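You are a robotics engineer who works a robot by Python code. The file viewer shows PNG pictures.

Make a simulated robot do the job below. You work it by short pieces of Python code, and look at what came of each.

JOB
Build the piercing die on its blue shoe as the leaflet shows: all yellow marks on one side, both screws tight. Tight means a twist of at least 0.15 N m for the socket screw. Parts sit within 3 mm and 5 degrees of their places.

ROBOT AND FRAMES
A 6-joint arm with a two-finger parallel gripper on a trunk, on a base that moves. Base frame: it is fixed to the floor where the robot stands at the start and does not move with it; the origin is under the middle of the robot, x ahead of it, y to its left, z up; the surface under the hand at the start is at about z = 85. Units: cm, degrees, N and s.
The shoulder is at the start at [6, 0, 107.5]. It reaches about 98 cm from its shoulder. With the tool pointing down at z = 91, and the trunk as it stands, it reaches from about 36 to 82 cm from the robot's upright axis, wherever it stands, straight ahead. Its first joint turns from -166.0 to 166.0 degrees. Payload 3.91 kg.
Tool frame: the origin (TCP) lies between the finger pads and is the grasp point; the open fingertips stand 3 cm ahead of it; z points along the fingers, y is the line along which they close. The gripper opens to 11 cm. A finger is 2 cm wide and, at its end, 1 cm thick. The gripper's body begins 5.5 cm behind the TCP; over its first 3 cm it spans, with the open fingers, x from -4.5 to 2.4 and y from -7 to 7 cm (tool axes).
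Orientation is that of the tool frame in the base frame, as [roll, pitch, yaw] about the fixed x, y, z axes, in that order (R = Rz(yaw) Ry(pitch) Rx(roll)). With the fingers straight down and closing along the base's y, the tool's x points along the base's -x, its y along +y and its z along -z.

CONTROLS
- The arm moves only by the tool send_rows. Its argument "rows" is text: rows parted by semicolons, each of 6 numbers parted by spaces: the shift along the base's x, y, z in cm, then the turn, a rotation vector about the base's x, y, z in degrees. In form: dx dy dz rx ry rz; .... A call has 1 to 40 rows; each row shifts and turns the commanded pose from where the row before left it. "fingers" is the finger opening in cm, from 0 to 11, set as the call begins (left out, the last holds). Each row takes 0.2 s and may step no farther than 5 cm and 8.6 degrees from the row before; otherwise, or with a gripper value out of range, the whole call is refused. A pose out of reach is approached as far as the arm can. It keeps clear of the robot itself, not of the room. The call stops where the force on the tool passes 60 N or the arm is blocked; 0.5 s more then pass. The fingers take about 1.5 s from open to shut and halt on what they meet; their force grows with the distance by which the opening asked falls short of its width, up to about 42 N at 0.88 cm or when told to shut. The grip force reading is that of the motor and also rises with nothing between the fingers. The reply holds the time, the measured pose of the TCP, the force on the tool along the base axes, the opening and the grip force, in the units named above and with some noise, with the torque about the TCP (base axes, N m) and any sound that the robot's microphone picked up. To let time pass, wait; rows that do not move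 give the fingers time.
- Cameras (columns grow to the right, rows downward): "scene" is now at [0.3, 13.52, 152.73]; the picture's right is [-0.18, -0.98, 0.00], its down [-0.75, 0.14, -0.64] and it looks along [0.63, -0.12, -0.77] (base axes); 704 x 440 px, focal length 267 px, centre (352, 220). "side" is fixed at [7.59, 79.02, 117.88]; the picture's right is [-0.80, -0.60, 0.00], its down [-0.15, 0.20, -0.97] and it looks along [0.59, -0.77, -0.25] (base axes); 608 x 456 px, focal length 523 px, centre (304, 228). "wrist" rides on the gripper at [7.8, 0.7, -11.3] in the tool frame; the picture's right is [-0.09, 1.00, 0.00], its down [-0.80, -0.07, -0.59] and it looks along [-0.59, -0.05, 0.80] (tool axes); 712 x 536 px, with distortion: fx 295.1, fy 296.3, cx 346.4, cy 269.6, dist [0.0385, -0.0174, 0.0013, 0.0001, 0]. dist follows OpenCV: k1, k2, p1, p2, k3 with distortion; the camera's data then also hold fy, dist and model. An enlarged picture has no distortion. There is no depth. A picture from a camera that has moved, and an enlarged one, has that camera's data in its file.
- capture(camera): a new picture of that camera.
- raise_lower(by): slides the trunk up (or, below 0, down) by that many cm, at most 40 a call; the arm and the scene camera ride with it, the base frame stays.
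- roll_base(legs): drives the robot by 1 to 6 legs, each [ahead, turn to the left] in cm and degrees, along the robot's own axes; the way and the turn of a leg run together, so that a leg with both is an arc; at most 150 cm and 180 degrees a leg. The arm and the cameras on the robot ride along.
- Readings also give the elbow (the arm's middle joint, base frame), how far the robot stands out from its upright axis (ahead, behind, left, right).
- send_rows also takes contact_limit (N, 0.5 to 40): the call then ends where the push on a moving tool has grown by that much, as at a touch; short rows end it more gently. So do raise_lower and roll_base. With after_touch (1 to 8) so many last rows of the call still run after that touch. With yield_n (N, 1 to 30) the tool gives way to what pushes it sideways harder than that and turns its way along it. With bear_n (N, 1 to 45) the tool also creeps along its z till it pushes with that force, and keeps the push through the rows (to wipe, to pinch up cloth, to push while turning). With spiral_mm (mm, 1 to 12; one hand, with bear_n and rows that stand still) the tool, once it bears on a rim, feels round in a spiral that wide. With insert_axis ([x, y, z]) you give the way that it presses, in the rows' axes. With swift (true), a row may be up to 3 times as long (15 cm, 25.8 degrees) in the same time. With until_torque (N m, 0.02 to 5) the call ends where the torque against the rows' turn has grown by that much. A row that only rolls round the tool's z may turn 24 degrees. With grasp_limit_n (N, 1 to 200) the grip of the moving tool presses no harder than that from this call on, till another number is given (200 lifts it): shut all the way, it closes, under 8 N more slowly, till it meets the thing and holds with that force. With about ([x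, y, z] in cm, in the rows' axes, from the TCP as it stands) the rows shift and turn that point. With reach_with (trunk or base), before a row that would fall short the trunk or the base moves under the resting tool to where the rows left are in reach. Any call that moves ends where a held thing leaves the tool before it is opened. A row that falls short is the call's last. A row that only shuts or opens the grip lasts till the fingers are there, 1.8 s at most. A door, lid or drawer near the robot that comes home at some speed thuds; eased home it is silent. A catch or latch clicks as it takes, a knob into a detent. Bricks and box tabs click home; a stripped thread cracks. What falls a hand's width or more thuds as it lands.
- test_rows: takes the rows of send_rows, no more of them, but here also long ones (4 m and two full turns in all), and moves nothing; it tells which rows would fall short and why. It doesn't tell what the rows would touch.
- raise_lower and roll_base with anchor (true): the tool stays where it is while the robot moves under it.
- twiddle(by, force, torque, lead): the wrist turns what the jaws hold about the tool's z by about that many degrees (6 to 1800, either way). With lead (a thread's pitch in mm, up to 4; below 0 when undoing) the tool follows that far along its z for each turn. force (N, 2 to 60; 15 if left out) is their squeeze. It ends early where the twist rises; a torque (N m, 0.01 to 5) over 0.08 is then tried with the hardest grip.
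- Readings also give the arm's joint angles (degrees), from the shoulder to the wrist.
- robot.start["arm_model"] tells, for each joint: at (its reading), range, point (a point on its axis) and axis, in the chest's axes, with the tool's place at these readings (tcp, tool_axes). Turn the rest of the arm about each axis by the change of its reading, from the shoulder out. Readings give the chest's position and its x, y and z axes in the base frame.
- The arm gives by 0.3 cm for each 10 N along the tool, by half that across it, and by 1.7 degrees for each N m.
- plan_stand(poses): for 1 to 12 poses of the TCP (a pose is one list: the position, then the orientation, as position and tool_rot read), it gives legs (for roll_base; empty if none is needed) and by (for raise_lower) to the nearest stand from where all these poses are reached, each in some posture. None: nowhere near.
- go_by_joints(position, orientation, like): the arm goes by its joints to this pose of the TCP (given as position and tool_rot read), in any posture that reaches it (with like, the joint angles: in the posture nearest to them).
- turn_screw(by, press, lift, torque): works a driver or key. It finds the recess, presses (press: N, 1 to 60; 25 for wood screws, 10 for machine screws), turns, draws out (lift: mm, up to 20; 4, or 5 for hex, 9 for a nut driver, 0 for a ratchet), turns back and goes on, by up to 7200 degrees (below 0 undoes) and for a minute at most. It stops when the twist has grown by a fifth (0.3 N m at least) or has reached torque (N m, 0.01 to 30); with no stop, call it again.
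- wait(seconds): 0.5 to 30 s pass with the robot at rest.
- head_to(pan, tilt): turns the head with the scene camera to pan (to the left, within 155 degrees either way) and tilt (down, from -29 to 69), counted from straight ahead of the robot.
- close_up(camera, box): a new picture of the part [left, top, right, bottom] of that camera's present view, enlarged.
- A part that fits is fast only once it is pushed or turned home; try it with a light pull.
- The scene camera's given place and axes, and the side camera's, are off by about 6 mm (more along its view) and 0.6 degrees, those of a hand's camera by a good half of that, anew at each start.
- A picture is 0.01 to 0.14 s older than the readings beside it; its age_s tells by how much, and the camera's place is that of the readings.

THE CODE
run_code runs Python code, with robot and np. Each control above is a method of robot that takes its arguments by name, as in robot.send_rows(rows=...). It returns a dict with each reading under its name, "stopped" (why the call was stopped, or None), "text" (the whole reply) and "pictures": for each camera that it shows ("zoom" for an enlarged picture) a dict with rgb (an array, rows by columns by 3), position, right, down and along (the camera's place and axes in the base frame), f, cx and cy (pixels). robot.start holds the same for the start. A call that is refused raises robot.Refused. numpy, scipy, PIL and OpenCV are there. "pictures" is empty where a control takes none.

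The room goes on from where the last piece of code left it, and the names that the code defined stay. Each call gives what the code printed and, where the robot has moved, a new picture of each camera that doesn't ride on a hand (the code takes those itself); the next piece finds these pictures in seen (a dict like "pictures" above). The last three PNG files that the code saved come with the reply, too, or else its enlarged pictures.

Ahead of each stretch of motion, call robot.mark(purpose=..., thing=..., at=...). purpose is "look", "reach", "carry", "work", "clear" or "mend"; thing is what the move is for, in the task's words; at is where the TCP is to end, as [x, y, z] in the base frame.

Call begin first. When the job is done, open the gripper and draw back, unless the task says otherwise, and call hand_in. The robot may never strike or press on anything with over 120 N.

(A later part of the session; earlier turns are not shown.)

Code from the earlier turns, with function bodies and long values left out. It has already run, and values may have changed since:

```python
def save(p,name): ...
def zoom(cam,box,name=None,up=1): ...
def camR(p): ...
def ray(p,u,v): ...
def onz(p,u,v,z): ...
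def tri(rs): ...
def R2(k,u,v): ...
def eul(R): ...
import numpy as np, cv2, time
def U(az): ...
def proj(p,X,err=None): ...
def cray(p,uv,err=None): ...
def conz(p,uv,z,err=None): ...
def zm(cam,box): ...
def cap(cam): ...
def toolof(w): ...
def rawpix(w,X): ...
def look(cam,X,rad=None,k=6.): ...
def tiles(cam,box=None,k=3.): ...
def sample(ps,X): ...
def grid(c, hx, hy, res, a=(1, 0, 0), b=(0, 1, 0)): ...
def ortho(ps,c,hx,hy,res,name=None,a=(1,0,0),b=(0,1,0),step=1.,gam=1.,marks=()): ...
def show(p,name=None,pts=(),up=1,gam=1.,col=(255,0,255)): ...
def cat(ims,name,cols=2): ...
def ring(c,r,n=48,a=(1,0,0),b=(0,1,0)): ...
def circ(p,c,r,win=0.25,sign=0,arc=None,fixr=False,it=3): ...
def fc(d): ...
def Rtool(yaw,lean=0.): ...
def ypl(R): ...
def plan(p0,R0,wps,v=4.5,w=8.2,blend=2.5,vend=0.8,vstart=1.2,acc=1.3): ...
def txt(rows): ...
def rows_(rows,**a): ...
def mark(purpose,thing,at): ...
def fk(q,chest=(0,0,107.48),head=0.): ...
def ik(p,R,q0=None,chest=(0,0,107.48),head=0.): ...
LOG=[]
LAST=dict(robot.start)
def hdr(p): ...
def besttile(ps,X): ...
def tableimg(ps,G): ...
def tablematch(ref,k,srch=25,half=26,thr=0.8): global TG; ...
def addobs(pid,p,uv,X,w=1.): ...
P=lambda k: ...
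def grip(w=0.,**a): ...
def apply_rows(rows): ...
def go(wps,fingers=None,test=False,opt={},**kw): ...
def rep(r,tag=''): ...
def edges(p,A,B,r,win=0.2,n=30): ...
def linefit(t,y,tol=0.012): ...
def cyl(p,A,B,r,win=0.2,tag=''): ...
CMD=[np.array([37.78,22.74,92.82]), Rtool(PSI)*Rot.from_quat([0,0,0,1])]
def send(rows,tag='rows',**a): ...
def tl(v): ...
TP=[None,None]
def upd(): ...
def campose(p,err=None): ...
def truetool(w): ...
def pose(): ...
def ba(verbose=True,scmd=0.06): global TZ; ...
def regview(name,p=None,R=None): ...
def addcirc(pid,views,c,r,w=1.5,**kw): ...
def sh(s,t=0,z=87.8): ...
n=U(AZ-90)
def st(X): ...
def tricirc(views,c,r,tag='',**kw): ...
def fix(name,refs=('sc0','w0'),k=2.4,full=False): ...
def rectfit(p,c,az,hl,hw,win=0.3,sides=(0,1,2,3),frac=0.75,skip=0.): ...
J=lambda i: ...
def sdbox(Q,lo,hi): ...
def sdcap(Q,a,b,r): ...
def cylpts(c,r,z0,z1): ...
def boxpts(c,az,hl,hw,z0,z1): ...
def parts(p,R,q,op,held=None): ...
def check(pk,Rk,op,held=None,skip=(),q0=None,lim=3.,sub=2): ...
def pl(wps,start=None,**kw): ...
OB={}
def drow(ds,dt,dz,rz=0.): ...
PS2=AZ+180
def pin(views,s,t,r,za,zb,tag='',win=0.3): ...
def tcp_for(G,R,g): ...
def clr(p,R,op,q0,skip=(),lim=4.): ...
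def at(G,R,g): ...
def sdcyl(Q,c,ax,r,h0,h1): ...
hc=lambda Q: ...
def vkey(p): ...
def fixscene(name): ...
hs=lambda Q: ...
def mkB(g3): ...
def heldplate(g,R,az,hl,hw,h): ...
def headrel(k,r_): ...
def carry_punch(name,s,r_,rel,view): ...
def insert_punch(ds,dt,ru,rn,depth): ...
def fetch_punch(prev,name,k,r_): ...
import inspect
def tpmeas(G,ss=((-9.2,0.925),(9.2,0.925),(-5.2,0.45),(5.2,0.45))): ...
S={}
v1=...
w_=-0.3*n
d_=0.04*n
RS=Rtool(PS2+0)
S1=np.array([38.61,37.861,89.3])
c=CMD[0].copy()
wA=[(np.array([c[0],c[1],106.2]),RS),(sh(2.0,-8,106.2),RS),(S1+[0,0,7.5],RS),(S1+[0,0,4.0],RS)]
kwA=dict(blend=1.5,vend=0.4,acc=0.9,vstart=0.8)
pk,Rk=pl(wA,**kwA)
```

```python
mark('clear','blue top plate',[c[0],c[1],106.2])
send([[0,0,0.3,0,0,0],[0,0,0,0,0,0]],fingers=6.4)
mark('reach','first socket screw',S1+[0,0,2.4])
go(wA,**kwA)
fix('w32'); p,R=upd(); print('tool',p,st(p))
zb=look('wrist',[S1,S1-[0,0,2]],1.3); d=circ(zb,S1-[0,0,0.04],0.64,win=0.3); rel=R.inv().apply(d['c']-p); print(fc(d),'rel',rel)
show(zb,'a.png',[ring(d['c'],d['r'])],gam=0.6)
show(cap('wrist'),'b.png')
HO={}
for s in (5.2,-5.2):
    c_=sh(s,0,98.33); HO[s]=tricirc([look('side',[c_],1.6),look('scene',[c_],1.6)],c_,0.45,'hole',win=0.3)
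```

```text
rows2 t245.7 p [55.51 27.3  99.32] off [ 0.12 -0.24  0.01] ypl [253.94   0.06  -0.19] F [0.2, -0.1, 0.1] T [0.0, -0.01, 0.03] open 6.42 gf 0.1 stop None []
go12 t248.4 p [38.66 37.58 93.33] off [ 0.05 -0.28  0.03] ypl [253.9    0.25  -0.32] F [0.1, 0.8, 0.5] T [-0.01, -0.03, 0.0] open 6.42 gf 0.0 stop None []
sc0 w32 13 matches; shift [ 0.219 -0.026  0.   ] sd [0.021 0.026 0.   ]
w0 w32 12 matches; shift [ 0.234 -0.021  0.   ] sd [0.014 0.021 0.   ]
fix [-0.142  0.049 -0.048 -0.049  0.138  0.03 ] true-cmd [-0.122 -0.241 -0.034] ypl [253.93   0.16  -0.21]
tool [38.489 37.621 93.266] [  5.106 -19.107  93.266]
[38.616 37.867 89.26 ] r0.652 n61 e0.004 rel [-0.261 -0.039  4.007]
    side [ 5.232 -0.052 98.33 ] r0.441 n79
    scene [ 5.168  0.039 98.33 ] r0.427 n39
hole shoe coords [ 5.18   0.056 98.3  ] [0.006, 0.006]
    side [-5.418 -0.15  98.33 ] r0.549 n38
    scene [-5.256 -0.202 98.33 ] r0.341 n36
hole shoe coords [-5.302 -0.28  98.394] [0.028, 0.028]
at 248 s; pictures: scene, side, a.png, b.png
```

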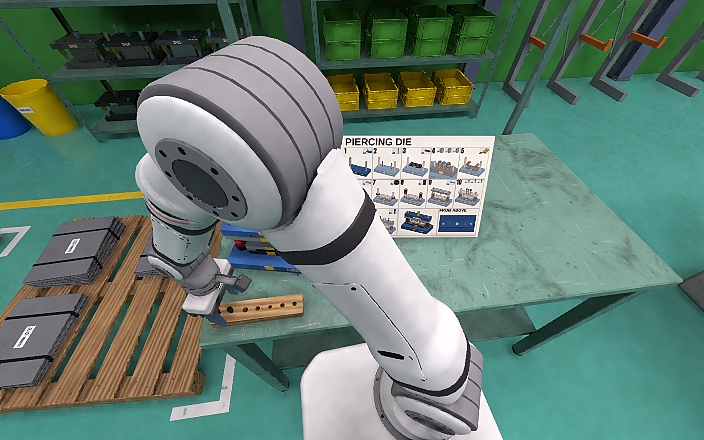

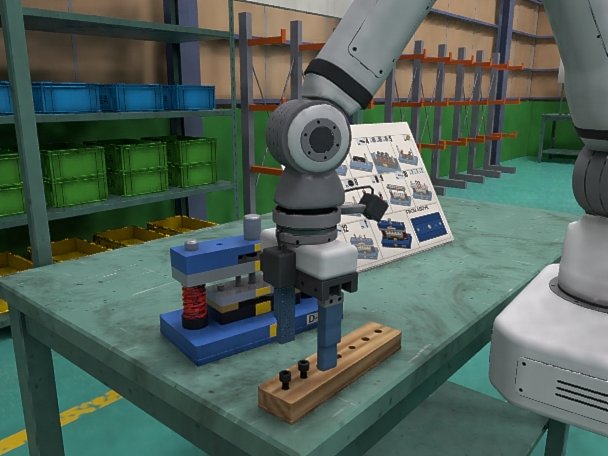

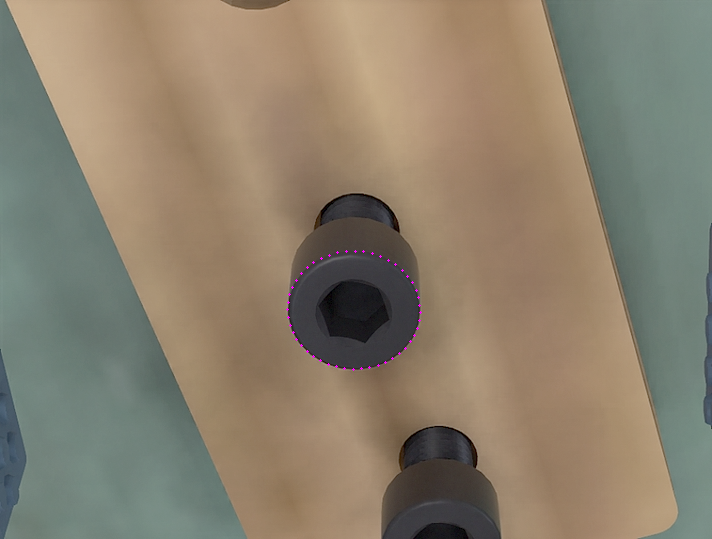

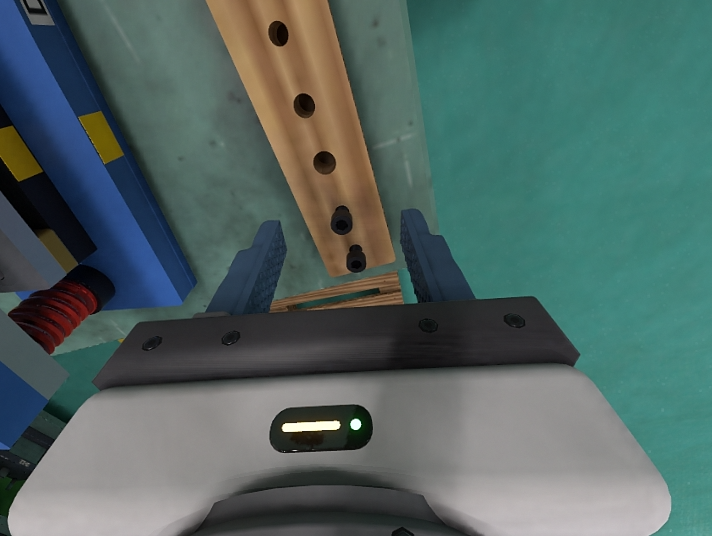

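```python
CMD[0]=CMD[0]+np.array([0.0,-0.24,0.0])
dv=R.apply([rel[0],rel[1],0]); dv[2]=0
send([[dv[0]*0.6,dv[1]*0.6,-0.5,0,0,0],[dv[0]*0.4,dv[1]*0.4,-0.65,0,0,0],[0,0,-0.42,0,0,0]],fingers=2.4)
fix('w33'); p,R=upd(); print('tool',p)
zb=look('wrist',[S1,S1-[0,0,2]],1.3); d=circ(zb,S1-[0,0,0.04],0.64,win=0.3); rel=R.inv().apply(d['c']-p); print(fc(d),'rel',rel)
show(zb,'a.png',[ring(d['c'],d['r'])],gam=0.6)
show(look('side',[S1,S1-[0,0,2]],2),'b.png',gam=0.6)
```

```text
rows3 t249.5 p [38.61 37.88 91.68] off [-0.11  0.02 -0.05] ypl [253.95   0.22  -0.34] F [-0.3, -0.6, -0.1] T [0.02, -0.01, 0.05] open 2.4 gf 0.2 stop None []
sc0 w33 16 matches; shift [ 0.042 -0.011  0.   ] sd [0.019 0.023 0.   ]
w0 w33 17 matches; shift [ 0.039 -0.011  0.   ] sd [0.014 0.014 0.   ]
fix [-0.023  0.017  0.043 -0.021  0.092 -0.004] true-cmd [-0.154  0.027 -0.011] ypl [253.94   0.17  -0.26]
tool [38.567 37.889 91.72 ]
[38.608 37.866 89.26 ] r0.652 n67 e0.003 rel [ 0.018 -0.035  2.46 ]
at 250 s; pictures: scene, side, a.png, b.png
```

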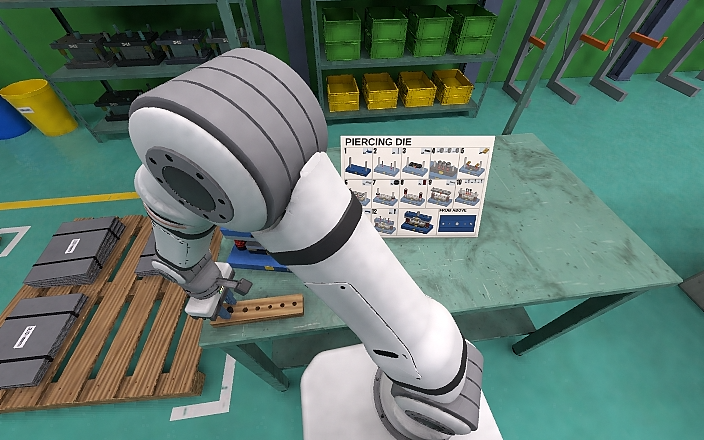

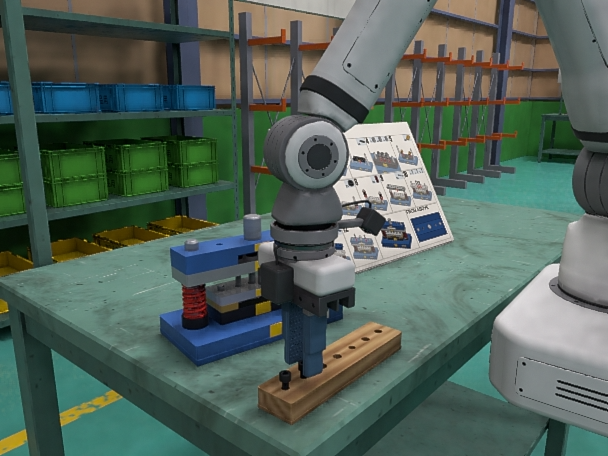

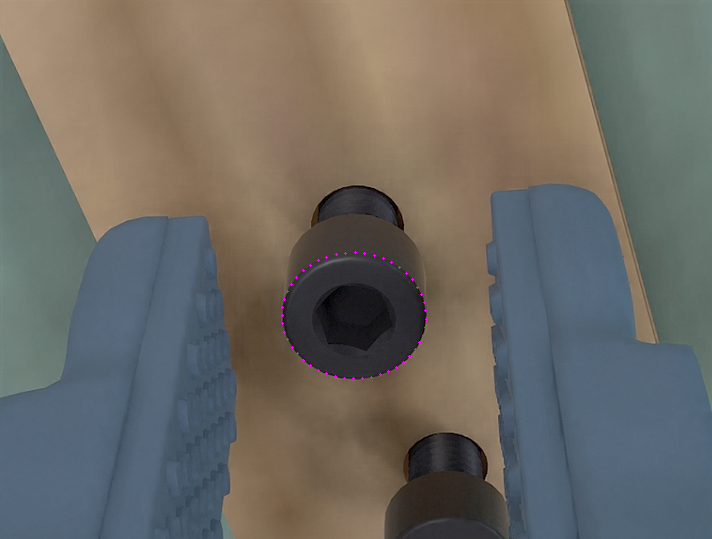

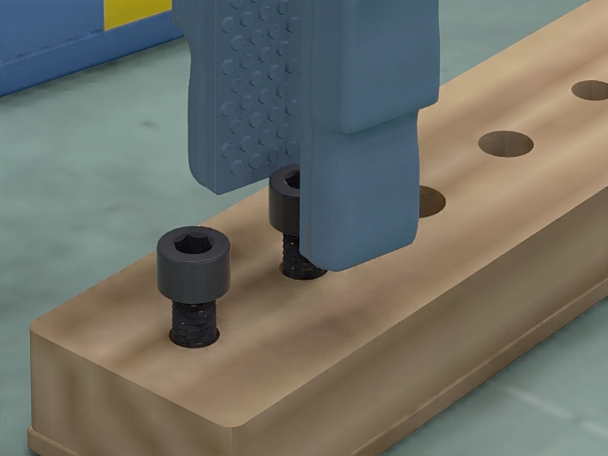

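```python
grip(0)
print(LAST['text'][-400:])
c=CMD[0].copy()
wB=[(c+[0,0,4.0],RS),(sh(-2.0,-8,106.8),RS),(sh(-5.2,0,106.8),RS),(sh(-5.2,0,105.9),RS)]
kwB=dict(blend=1.2,vend=0.3,acc=0.8,vstart=0.8)
pk,Rk=pl(wB,**kwB); print(np.round([st(p) for p in pk],2)); check(pk,Rk,1.3,skip=('rack',))
op=LAST['opening'] if 'opening' in LAST else None; print(op, LAST.keys())
```

```text
grip t250.3 p [38.61 37.89 91.66] off [-0.11  0.02 -0.07] ypl [253.95   0.21  -0.34] F [-0.2, 0.1, 0.2] T [-0.01, 0.02, 0.01] open 1.2 gf 41.9 stop None ['mean force: [-0.06, 0.29, -0.01]']
s: [-56.8, 27.7, 0.0, 119.4, -0.4, 32.7, -16.8]
elbow: [25.61, 18.24, 140.99]
joints allow a turn about the tool's z of: [190.0, -150.0]
trunk travel left (down, up): [-50.0, 11.0]
robot x, y, heading: [7.8, 0.45, 0.0]
stands out: [36.9, 26.0, 43.8, 26.3]
chest position: [7.71, 0.04, 107.55]
chest axes: [[1.0, 0.0, -0.0001], [0.0, 1.0, -0.0001], [0.0001, 0.0001, 1.0]]
head pan, tilt: [-10.5, 50.1]
[[  5.4  -18.95  91.73]
 [  5.4  -18.95  92.52]
 [  5.4  -18.95  94.11]
 [  5.01 -18.37  96.31]
 [  3.65 -16.36  98.35]
 [  1.94 -13.83 100.9 ]
 [  0.02 -11.   103.77]
 [ -1.81  -8.23 106.45]
 [ -3.16  -5.1  106.8 ]
 [ -4.16  -2.61 106.8 ]
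 [ -4.86  -0.86 106.79]
 [ -5.17  -0.08 106.19]
 [ -5.2   -0.   105.9 ]]
rows 12 ik err 0.00 q min [-57.  11.   0. 111.   0.  33. -45.] max [-29.  28.   0. 119.   0.  55. -17.] max step [4. 3. 0. 2. 0. 4. 4.]
   []
1.2 dict_keys(['stopped', 'text', 'clock', 'position', 'tool_rot', 'contact_force', 'mean force', 'ft_torque', 'opening', 'gripper_force', 'joint angles', 'elbow', "joints allow a turn about the tool's z of", 'trunk travel left (down, up)', 'robot x, y, heading', 'stands out', 'chest position', 'chest axes', 'head pan, tilt', 'pictures'])
at 250 s; pictures: scene, side
```

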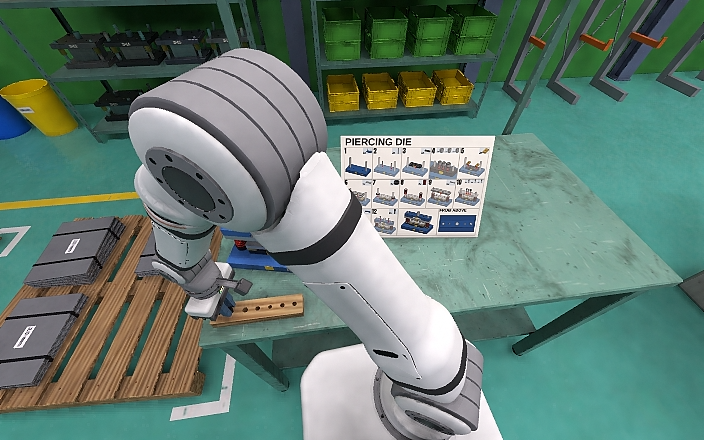

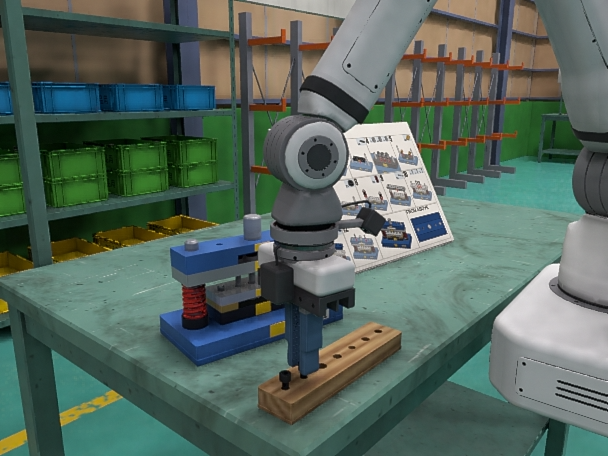

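```python
wB=[(c+[0,0,5.2],RS),(sh(-2.0,-8,106.8),RS),(sh(-5.2,0,106.8),RS),(sh(-5.2,0,105.9),RS)]
pk,Rk=pl(wB,**kwB); print(np.round([st(p) for p in pk][:6],2))
assert all(np.linalg.norm((p_-c)[:2])<0.02 for p_ in pk if p_[2]-c[2]<2.9)
lat=[p_ for p_ in pk if np.linalg.norm((p_-c)[:2])<0.02]
print('straight to',lat[-1][2]-c[2])
```

```text
[[  5.4  -18.95  91.73]
 [  5.4  -18.95  92.43]
 [  5.4  -18.95  93.84]
 [  5.4  -18.95  95.94]
 [  4.51 -17.64  98.12]
 [  2.94 -15.31 100.21]]
straight to 4.209856424973339
at 250 s; pictures: none, as the robot has not moved
```

```python
mark('carry','first socket screw',sh(-5.2,0,102.2))
go(wB,**kwB)
fix('w34'); print('tool',st(TP[0]))
s=-5.2
zw=look('wrist',[tl([0,0,2]),sh(s,0,98.3)],1.2); zsd=look('side',[tl([0,0,3]),sh(s,0,98.3)],1.); zsc=look('scene',[tl([0,0,6])],2)
cat([show(z,gam=0.7) for z in (zw,zsd,zsc)],'a.png')
z0=TP[0][2]
a,b=pin([zw,zsd],s,0,0.4,z0-3.9,z0-5.8,'screw')
tricirc([zw,zsd,zsc],sh(s,0,98.32),0.45,'hole')
```

```text
go13 t253.2 p [ 53.95  22.29 106.02] off [-0.08 -0.17  0.12] ypl [253.89   0.25  -0.25] F [-0.8, 0.2, 0.5] T [0.02, 0.0, 0.0] open 1.2 gf 41.8 stop None []
sc0 w34 64 matches; shift [0.053 0.028 0.   ] sd [0.046 0.033 0.   ]
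w0 w34 54 matches; shift [0.018 0.039 0.   ] sd [0.041 0.035 0.   ]
fix [ 0.023 -0.004 -0.073 -0.023  0.02   0.022] true-cmd [-0.064 -0.177  0.039] ypl [253.92   0.22  -0.24]
tool [ -5.387  -0.013 105.94 ]
     wrist dir [ 0.92 -0.39  0.  ] offA 0.043 offB 0.057 r 0.408 n 19
     side dir [-0.77 -0.63  0.  ] offA 0.182 offB 0.173 r 0.356 n 29
screw at 102.0398052886562 [-5.431  0.014] at 100.1398052886562 [-5.43   0.028]
    wrist [-5.156 -0.03  98.32 ] r0.457 n64
    side [-5.193 -0.016 98.32 ] r0.443 n68
    scene [-5.154 -0.012 98.32 ] r0.445 n88
hole shoe coords [-5.167 -0.034 98.336] [0.005, 0.014, 0.009]
at 253 s; pictures: scene, side, a.png
```

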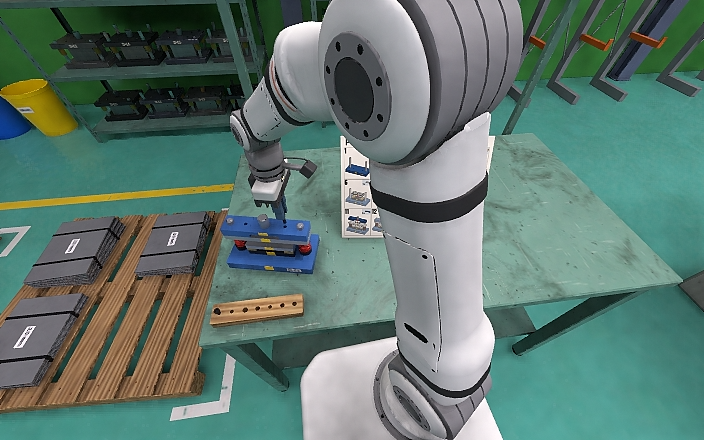

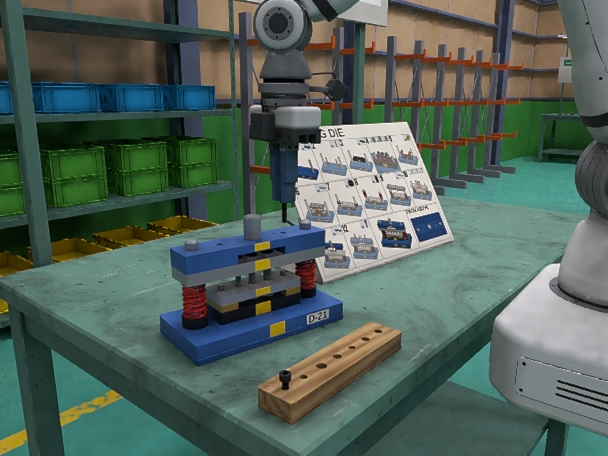

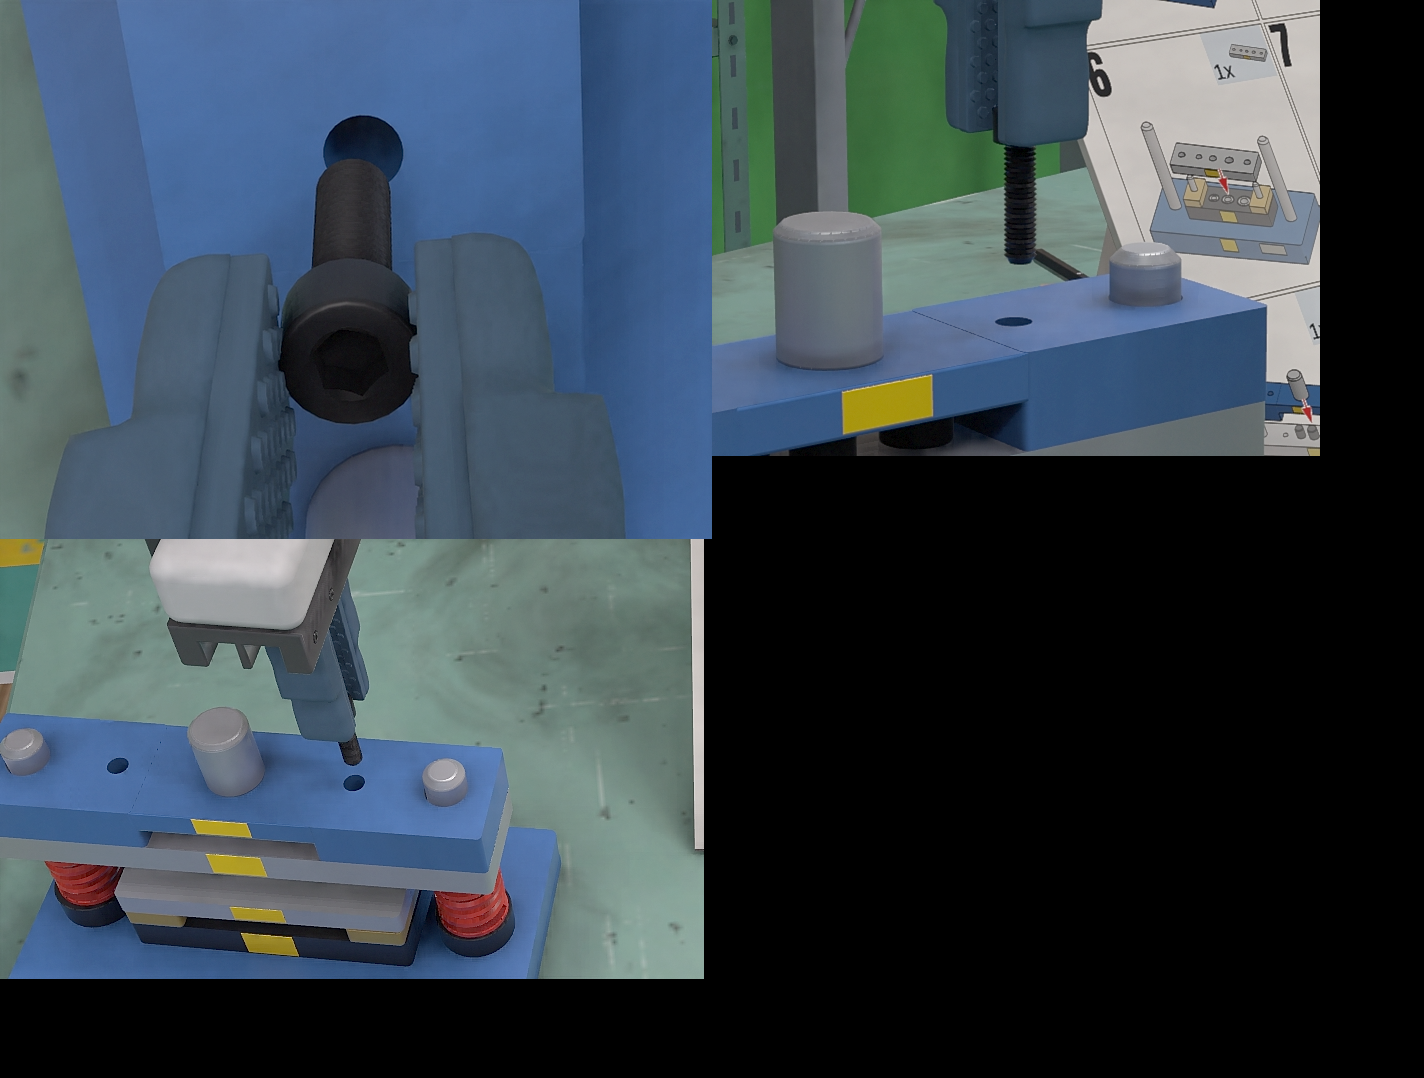

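```python
send([drow(0.17,-0.035,-0.55),drow(0.085,-0.015,-0.5)])
fix('w35'); print('tool',st(TP[0]))
def scrmeas(s):
    zw=look('wrist',[tl([0,0,2]),sh(s,0,98.3)],1.2); zsd=look('side',[tl([0,0,3]),sh(s,0,98.3)],1.); zsc=look('scene',[tl([0,0,6])],2)
    z0=TP[0][2]
    a,b=pin([zw,zsd],s,0,0.4,z0-3.9,z0-5.8,'screw')
    tricirc([zw,zsd,zsc],sh(s,0,98.32),0.45,'hole')
    cat([show(z,pts=[ring(sh(b[0],b[1],z0-6.22),0.32)],gam=0.7) for z in (zw,zsd)],'a.png')
    return zw,zsd,zsc
zw,zsd,zsc=scrmeas(-5.2)
```

```text
rows2 t254.0 p [ 54.    22.68 104.85] off [-0.06 -0.04 -0.  ] ypl [253.95   0.3   -0.36] F [0.0, 0.6, -0.2] T [0.01, -0.01, 0.01] open 1.2 gf 42.2 stop None []
sc0 w35 61 matches; shift [0.094 0.011 0.   ] sd [0.032 0.021 0.   ]
w0 w35 61 matches; shift [0.086 0.006 0.   ] sd [0.019 0.021 0.   ]
fix [-0.024  0.02   0.021 -0.048  0.099 -0.011] true-cmd [-0.098 -0.032  0.004] ypl [253.94   0.23  -0.28]
tool [ -5.002  -0.136 104.855]
     wrist dir [ 0.91 -0.41  0.  ] offA -0.122 offB -0.104 r 0.390 n 30
     side dir [-0.77 -0.63  0.  ] offA -0.073 offB -0.077 r 0.360 n 26
screw at 100.95486896152103 [-5.043 -0.1  ] at 99.05486896152104 [-5.049 -0.083]
    wrist [-5.16  -0.029 98.32 ] r0.458 n63
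    side [-5.198 -0.01  98.32 ] r0.441 n70
    scene [-5.165 -0.01  98.32 ] r0.447 n65
hole shoe coords [-5.173 -0.031 98.336] [0.006, 0.011, 0.007]
at 254 s; pictures: scene, side, a.png
```

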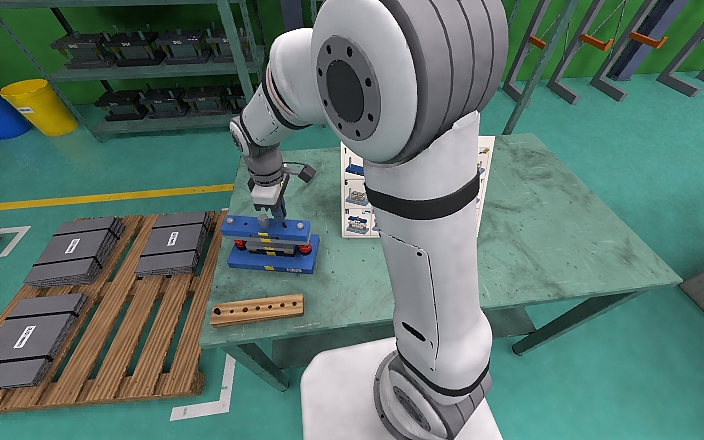

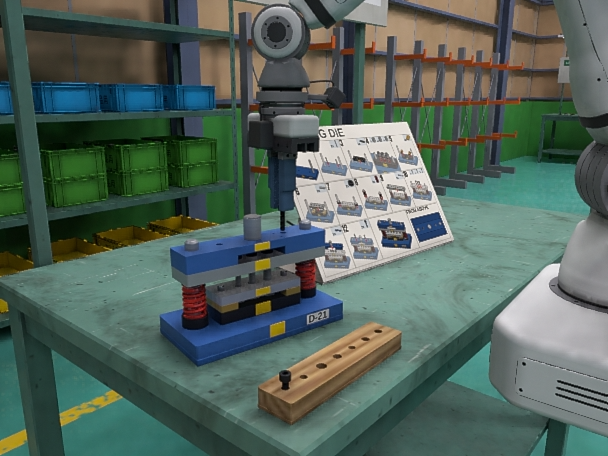

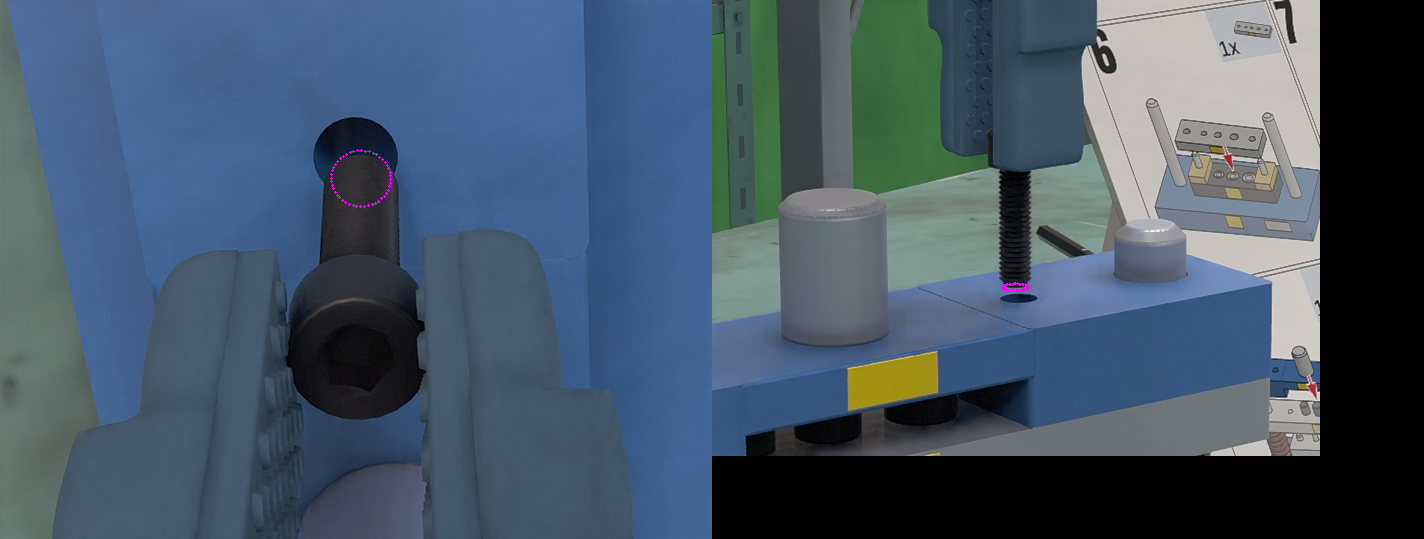

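```python
rows=[drow(-0.125,0.06,-0.1),drow(0,0,-0.12),drow(0,0,-0.2),drow(0,0,-0.28)]+[drow(0,0,-0.45)]*4+[drow(0,0,-0.2),drow(0,0,-0.15),drow(0,0,-0.12),drow(0,0,-0.12),drow(0,0,-0.12)]
r=send(rows,contact_limit=5)
fix('w36'); print('tool',st(TP[0]))
zw=look('wrist',[tl([0,0,2]),sh(-5.2,0,98.3)],1.2); zsd=look('side',[tl([0,0,3]),sh(-5.2,0,98.3)],1.)
cat([show(z,gam=0.7) for z in (zw,zsd)],'a.png')
```

```text
rows13 t256.9 p [ 54.04  22.57 101.97] off [-0.04 -0.01  0.  ] ypl [253.84   0.18  -0.39] F [2.3, 0.4, 1.3] T [-0.01, 0.02, 0.0] open 1.2 gf 42.1 stop stopped in row 12: the force on the tool changed by as much as was asked ['']
sc0 w36 56 matches; shift [ 0.09  -0.061  0.   ] sd [0.025 0.024 0.   ]
w0 w36 58 matches; shift [ 0.093 -0.055  0.   ] sd [0.027 0.023 0.   ]
fix [-0.013 -0.     0.028  0.037  0.101  0.099] true-cmd [-0.082 -0.001  0.028] ypl [253.94   0.19  -0.28]
tool [ -5.093  -0.069 101.997]
at 257 s; pictures: scene, side, a.png
```

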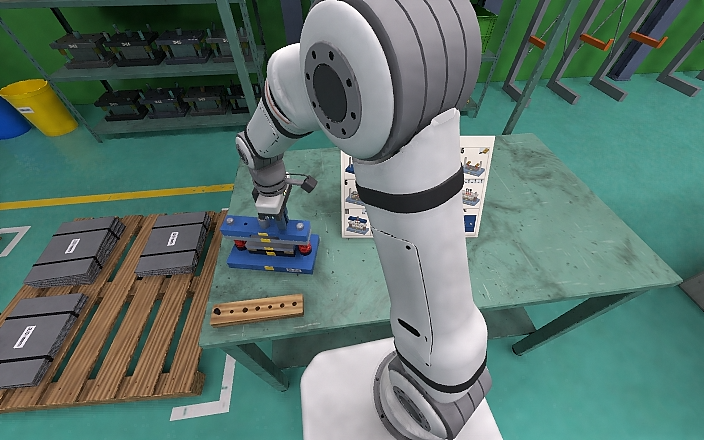

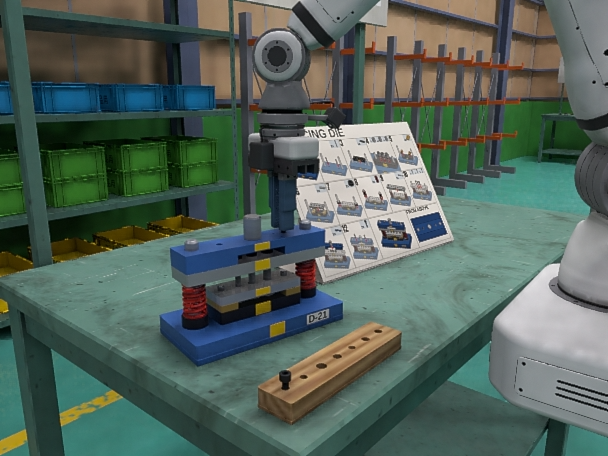

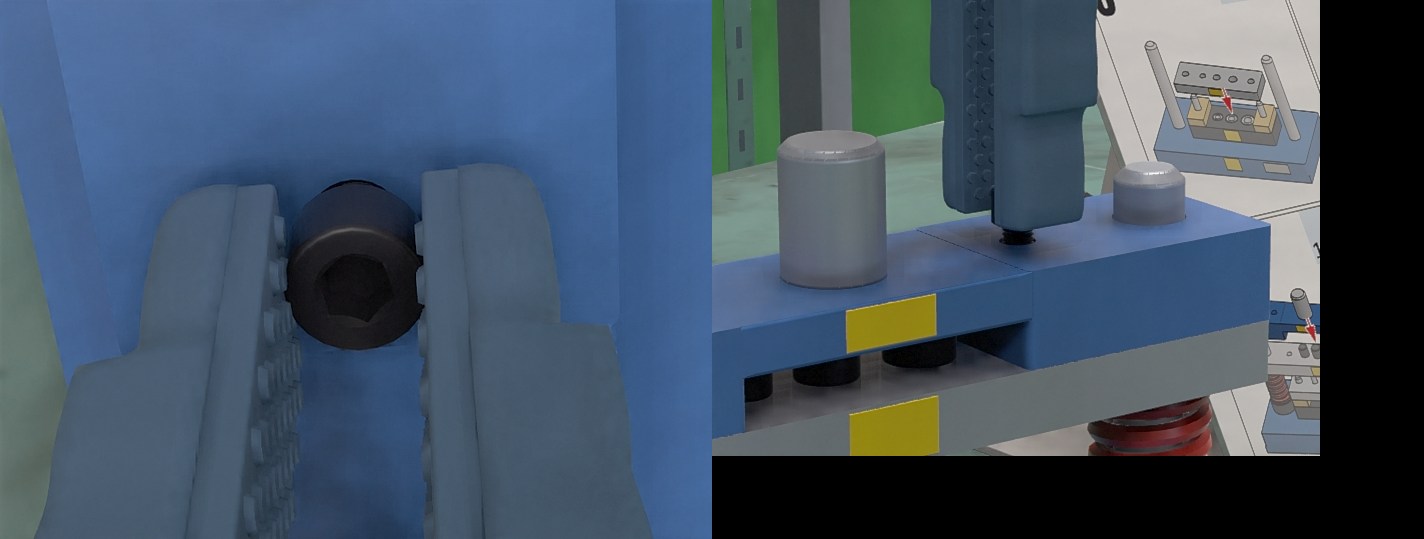

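```python
mark('work','first socket screw',sh(-5.2,0,101.55))
r=robot.twiddle(by=1800,force=15,torque=0.25,lead=1.25)
print(r['text']); rep(r,'twiddle')
fix('w37'); print('tool',st(TP[0]),ypl(TP[1]))
zw=look('wrist',[tl([0,0,2]),sh(-5.2,0,98.3)],1.2); zsd=look('side',[tl([0,0,3]),sh(-5.2,0,98.3)],1.)
cat([show(z,gam=0.7) for z in (zw,zsd)],'a.png')
```

```text
clock: 323.2
position: [53.92, 22.45, 101.71]
tool_rot: [179.5, 0.2, 62.5]
contact_force: [1.0, 0.6, -0.3]
mean force: [0.16, 0.04, -0.35]
ft_torque: [0.0, 0.0, 0.0]
opening: 1.99
gripper_force: 0.1
joint angles: [-29.4, 18.3, 0.0, 114.1, -0.7, 47.4, 147.4]
elbow: [27.93, 7.94, 144.38]
trunk travel left (down, up): [-50.0, 11.0]
robot x, y, heading: [7.8, 0.45, 0.0]
stands out: [52.7, 26.0, 31.8, 26.3]
chest position: [7.72, 0.03, 107.55]
chest axes: [[1.0, 0.0, -0.0001], [0.0, 1.0, -0.0001], [0.0001, 0.0001, 1.0]]
head pan, tilt: [-10.5, 50.1]
fingers rolled: 1270.0
strokes: 8
twiddle t323.2 p [ 53.94  22.49 101.43] off [-0.14 -0.09 -0.54] ypl [62.54  0.29  0.48] F [1.0, 0.6, -0.3] T [0.0, 0.0, 0.0] open 1.99 gf 0.1 stop None ['mean force: [0.16, 0.04, -0.35]', 'fingers rolled: 1270.0', 'strokes: 8']
sc0 w37 49 matches; shift [-0.125  0.043  0.   ] sd [0.065 0.068 0.   ]
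w0 w37 39 matches; shift [-0.059 -0.029  0.   ] sd [0.069 0.076 0.   ]
fix [  1.603  -1.941   0.28   -0.157  -0.515 -37.029] true-cmd [-1.58   1.927 -0.298] ypl [25.51  0.03  0.94]
tool [ -3.651  -2.039 101.671] (np.float64(25.50888584322783), np.float64(0.03067200165847761), np.float64(0.940407841505297))
at 323 s; pictures: scene, side, a.png
```

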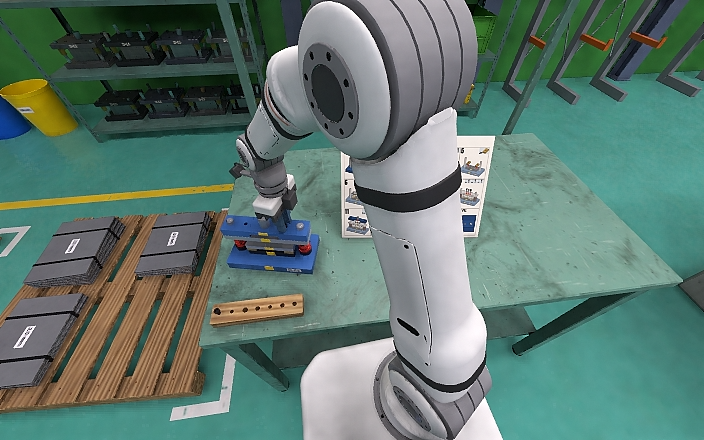

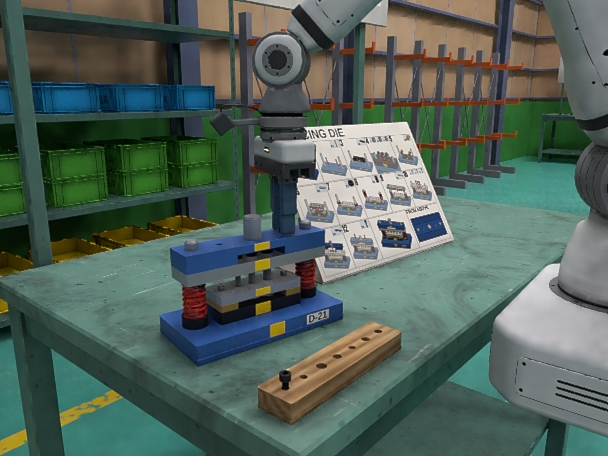

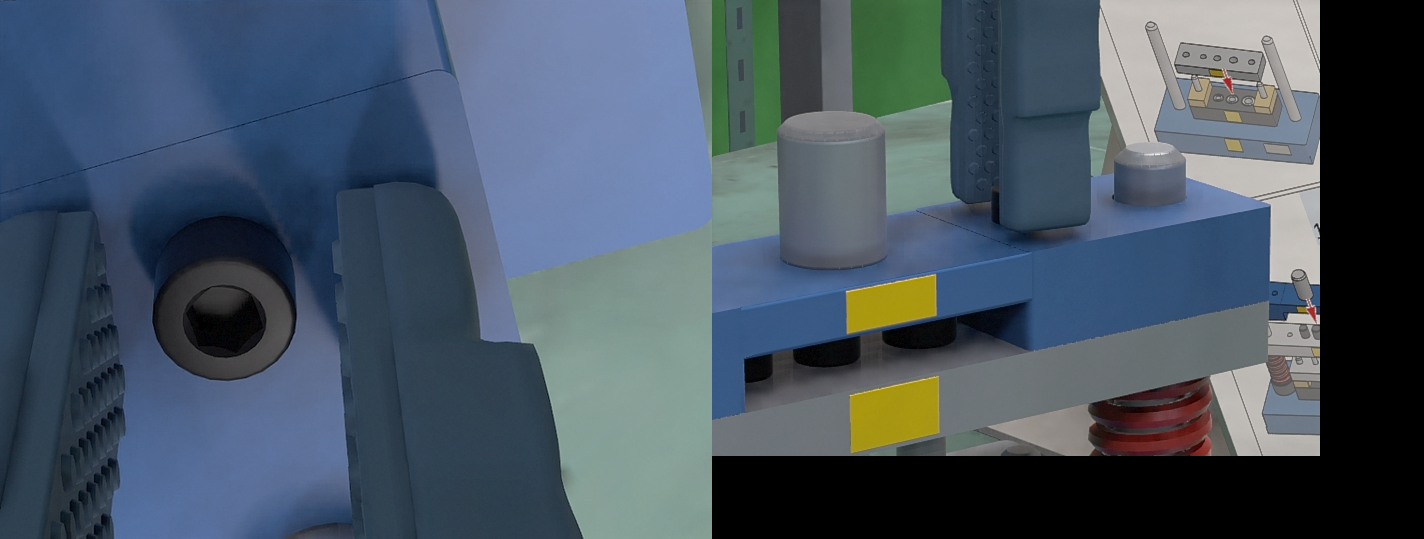

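```python
print(r['stopped'], {k:v for k,v in r.items() if k not in ('text','pictures')})
z1=zm('side',[272,218,304,242]); 
H=sh(-5.175,-0.03,0)
show(z1,'a.png',pts=[ring(H+[0,0,98.32],0.65),ring(H+[0,0,99.12],0.65)],gam=0.55,up=1.6)
z2=look('scene',[H+[0,0,99]],1.5)
show(z2,'b.png',pts=[ring(H+[0,0,98.32],0.65),ring(H+[0,0,99.12],0.65)],gam=0.55,up=1.6)
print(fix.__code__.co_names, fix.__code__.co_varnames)
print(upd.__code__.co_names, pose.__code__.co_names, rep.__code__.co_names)
```

```text
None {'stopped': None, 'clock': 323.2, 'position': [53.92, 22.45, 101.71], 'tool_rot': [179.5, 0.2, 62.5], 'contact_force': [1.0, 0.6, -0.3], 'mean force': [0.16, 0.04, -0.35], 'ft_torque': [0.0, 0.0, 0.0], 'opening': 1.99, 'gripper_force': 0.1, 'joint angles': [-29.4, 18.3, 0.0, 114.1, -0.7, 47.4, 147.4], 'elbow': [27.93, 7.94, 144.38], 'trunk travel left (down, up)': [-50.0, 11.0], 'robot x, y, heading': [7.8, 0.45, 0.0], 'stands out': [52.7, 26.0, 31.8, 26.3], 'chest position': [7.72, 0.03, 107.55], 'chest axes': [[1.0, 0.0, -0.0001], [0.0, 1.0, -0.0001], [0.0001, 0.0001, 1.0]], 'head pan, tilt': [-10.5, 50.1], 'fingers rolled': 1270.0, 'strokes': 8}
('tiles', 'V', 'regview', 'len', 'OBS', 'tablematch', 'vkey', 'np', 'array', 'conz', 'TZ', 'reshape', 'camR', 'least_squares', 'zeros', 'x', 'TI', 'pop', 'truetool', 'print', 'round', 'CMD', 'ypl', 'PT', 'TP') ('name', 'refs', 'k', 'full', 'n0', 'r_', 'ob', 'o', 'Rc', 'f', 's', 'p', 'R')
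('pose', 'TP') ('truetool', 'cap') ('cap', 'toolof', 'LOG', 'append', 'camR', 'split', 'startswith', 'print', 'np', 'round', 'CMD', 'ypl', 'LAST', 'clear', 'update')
at 323 s; pictures: a.png, b.png
```

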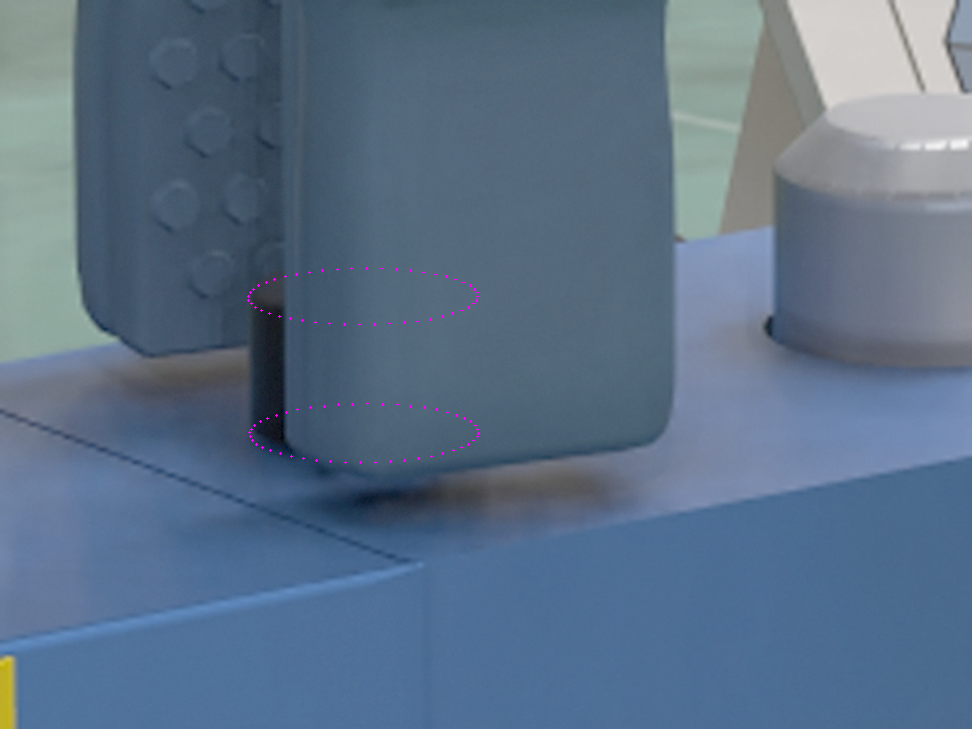

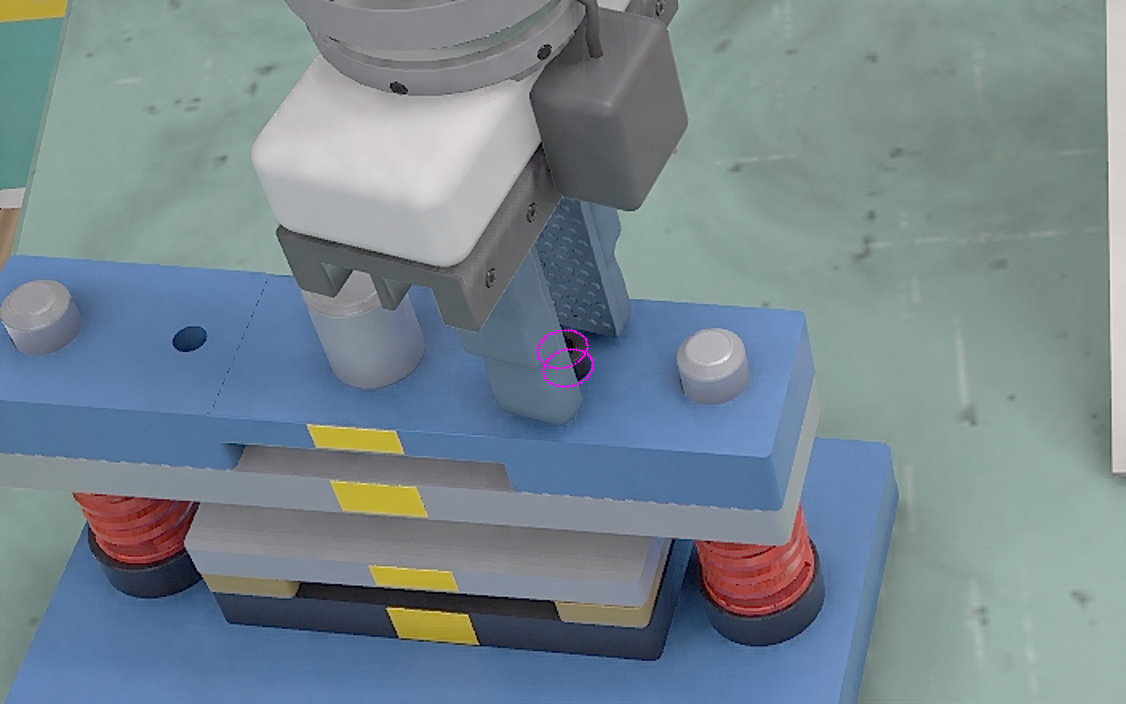

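```python
r=robot.twiddle(by=400,force=15,torque=0.25,lead=1.25)
print(r['text']); rep(r,'twiddle')
z1=zm('side',[272,218,304,242]); 
show(z1,'a.png',pts=[ring(H+[0,0,98.32],0.65),ring(H+[0,0,99.12],0.65)],gam=0.55,up=1.2)
show(zm('wrist',[280,190,420,295]),'b.png',gam=0.6)
```

```text
clock: 364.2
position: [54.04, 22.47, 101.55]
tool_rot: [-179.0, -0.1, -161.8]
contact_force: [0.5, 1.8, 0.4]
mean force: [-0.04, -0.01, 0.21]
ft_torque: [-0.02, 0.02, -0.02]
opening: 2.01
gripper_force: 0.0
joint angles: [-29.6, 18.7, 0.0, 113.8, -1.3, 47.9, 12.3]
elbow: [27.97, 8.15, 144.24]
trunk travel left (down, up): [-50.0, 11.0]
robot x, y, heading: [7.8, 0.45, 0.0]
stands out: [52.1, 26.0, 28.8, 26.3]
chest position: [7.72, 0.03, 107.55]
chest axes: [[1.0, 0.0, -0.0001], [0.0, 1.0, -0.0001], [0.0001, 0.0001, 1.0]]
head pan, tilt: [-10.5, 50.1]
fingers rolled: 191.0
strokes: 5
stopped: it turns too hard, or the strokes slip, at about 0.18 N m
twiddle t364.2 p [ 54.03  22.46 101.52] off [-0.04 -0.13 -0.45] ypl [198.22  -0.08  -1.  ] F [0.5, 1.8, 0.4] T [-0.02, 0.02, -0.02] open 2.01 gf 0.0 stop it turns too hard, or the strokes slip, at about 0.18 N m ['mean force: [-0.04, -0.01, 0.21]', 'fingers rolled: 191.0', 'strokes: 5', 'stopped: it turns too hard, or the strokes slip, at about 0.18 N m']
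at 364 s; pictures: scene, side, a.png, b.png
```

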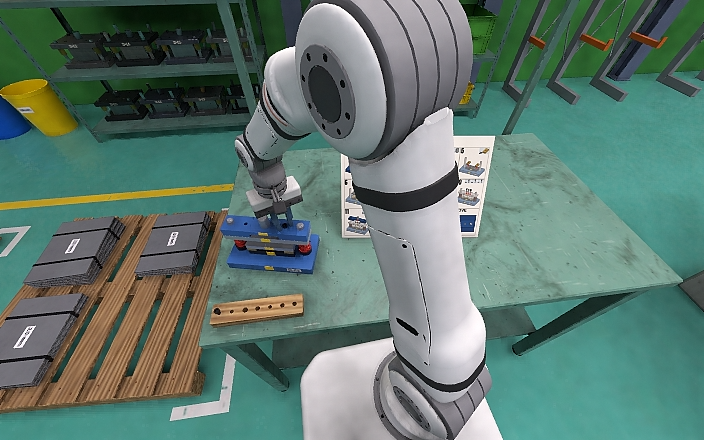

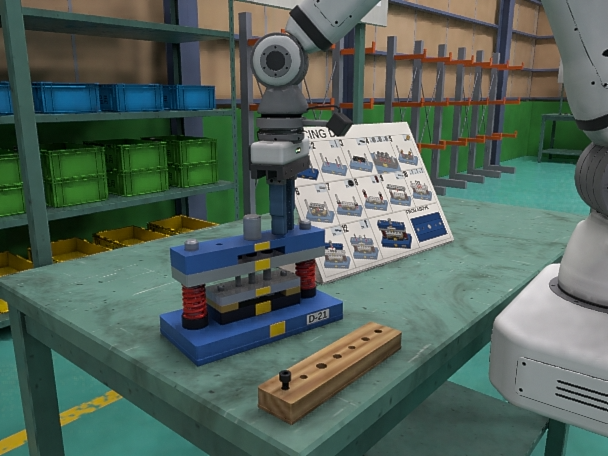

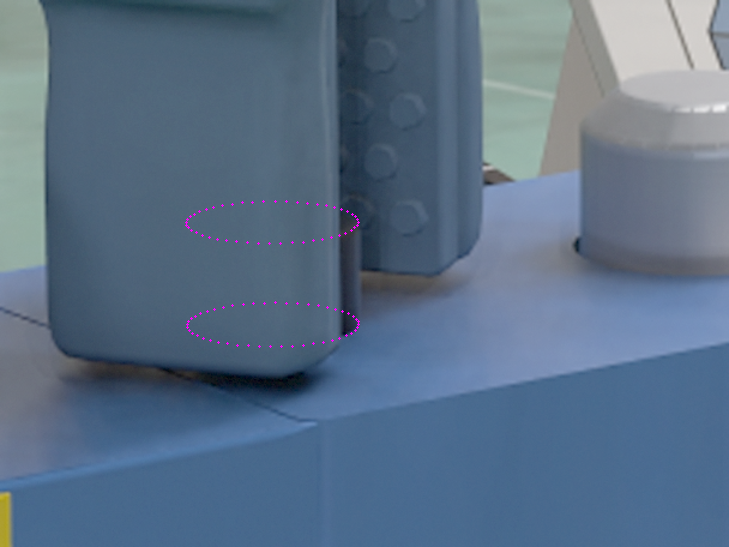

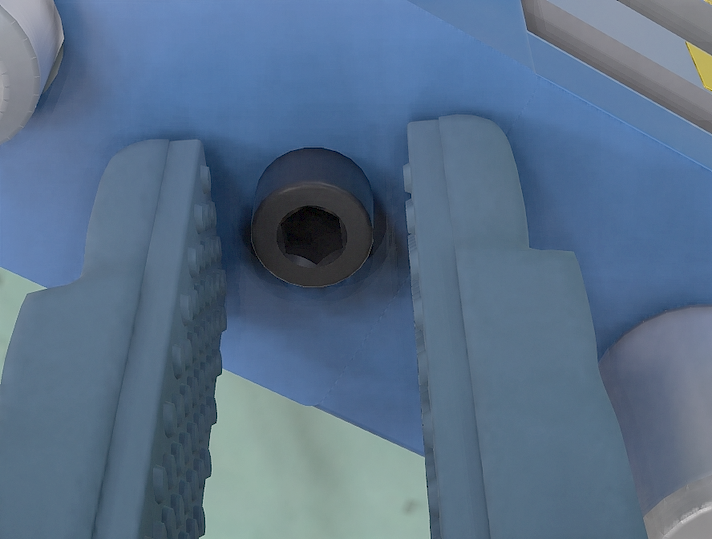

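```python
q=robot.capture(camera='wrist'); print({k:v for k,v in q.items() if k not in ('pictures',)})
print(np.array([l if not isinstance(l,dict) else 0 for l in LOG[-1:]],dtype=object).shape)
print(robot.start['text'][:1500])
```

```text
{'stopped': None, 'text': 'taken', 'taken': ''}
Traceback (most recent call last):
  File "code110", line 2, in <module>
    print(np.array([l if not isinstance(l,dict) else 0 for l in LOG[-1:]],dtype=object).shape)
          ~~~~~~~~^^^^^^^^^^^^^^^^^^^^^^^^^^^^^^^^^^^^^^^^^^^^^^^^^^^^^^^^^^^^^^^^^^^^^
ValueError: could not broadcast input array from shape (3,3) into shape (3,)
at 364 s; pictures: none, as the robot has not moved
```

```python
def hexang(tag=''):
    p_=zm('wrist',[310,200,400,268]); return p_
h0=hexang(); 
mark('work','first socket screw',sh(-5.175,-0.03,101.55))
def raw(rows,**a):
    r=robot.send_rows(rows='; '.join(' '.join('%.4f'%x for x in w) for w in rows),**a)
    print('t',r['clock'],r['position'],r['tool_rot'],'F',r['contact_force'],'T',r['ft_torque'],'op',r['opening'],r['gripper_force'],r['stopped']); return r
r=raw([[0,0,0,0,0,0]],fingers=0)
r=raw([[0,0,0,0,0,-2.0]]*6,until_torque=0.3)
Ts=[r['ft_torque'][2]]
for i in range(3):
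    q=robot.wait(seconds=0.5); Ts.append(q['ft_torque'][2]); print(q['ft_torque'],q['mean force'],q['tool_rot'])
print(Ts,np.mean(Ts))
h1=hexang(); cat([show(h0,gam=0.5),show(h1,gam=0.5)],'a.png')
```

```text
t 365.0 [54.05, 22.47, 101.53] [-178.9, -0.1, -161.8] F [-0.6, 0.6, 1.0] T [-0.04, -0.02, 0.0] op 1.13 42.2 None
t 367.5 [54.05, 22.48, 101.54] [-178.9, -0.1, -173.3] F [2.9, -1.0, -0.3] T [0.08, -0.01, 0.15] op 1.18 42.7 None
[0.04, -0.05, 0.1] [2.41, -1.09, 0.19] [-178.9, 0.0, -173.6]
[0.03, -0.02, 0.06] [2.23, -1.11, -0.31] [-178.9, 0.0, -173.6]
[0.12, -0.07, 0.04] [2.12, -1.23, 0.06] [-178.8, 0.0, -173.7]
[0.15, 0.1, 0.06, 0.04] 0.0875
at 369 s; pictures: scene, side, a.png
```

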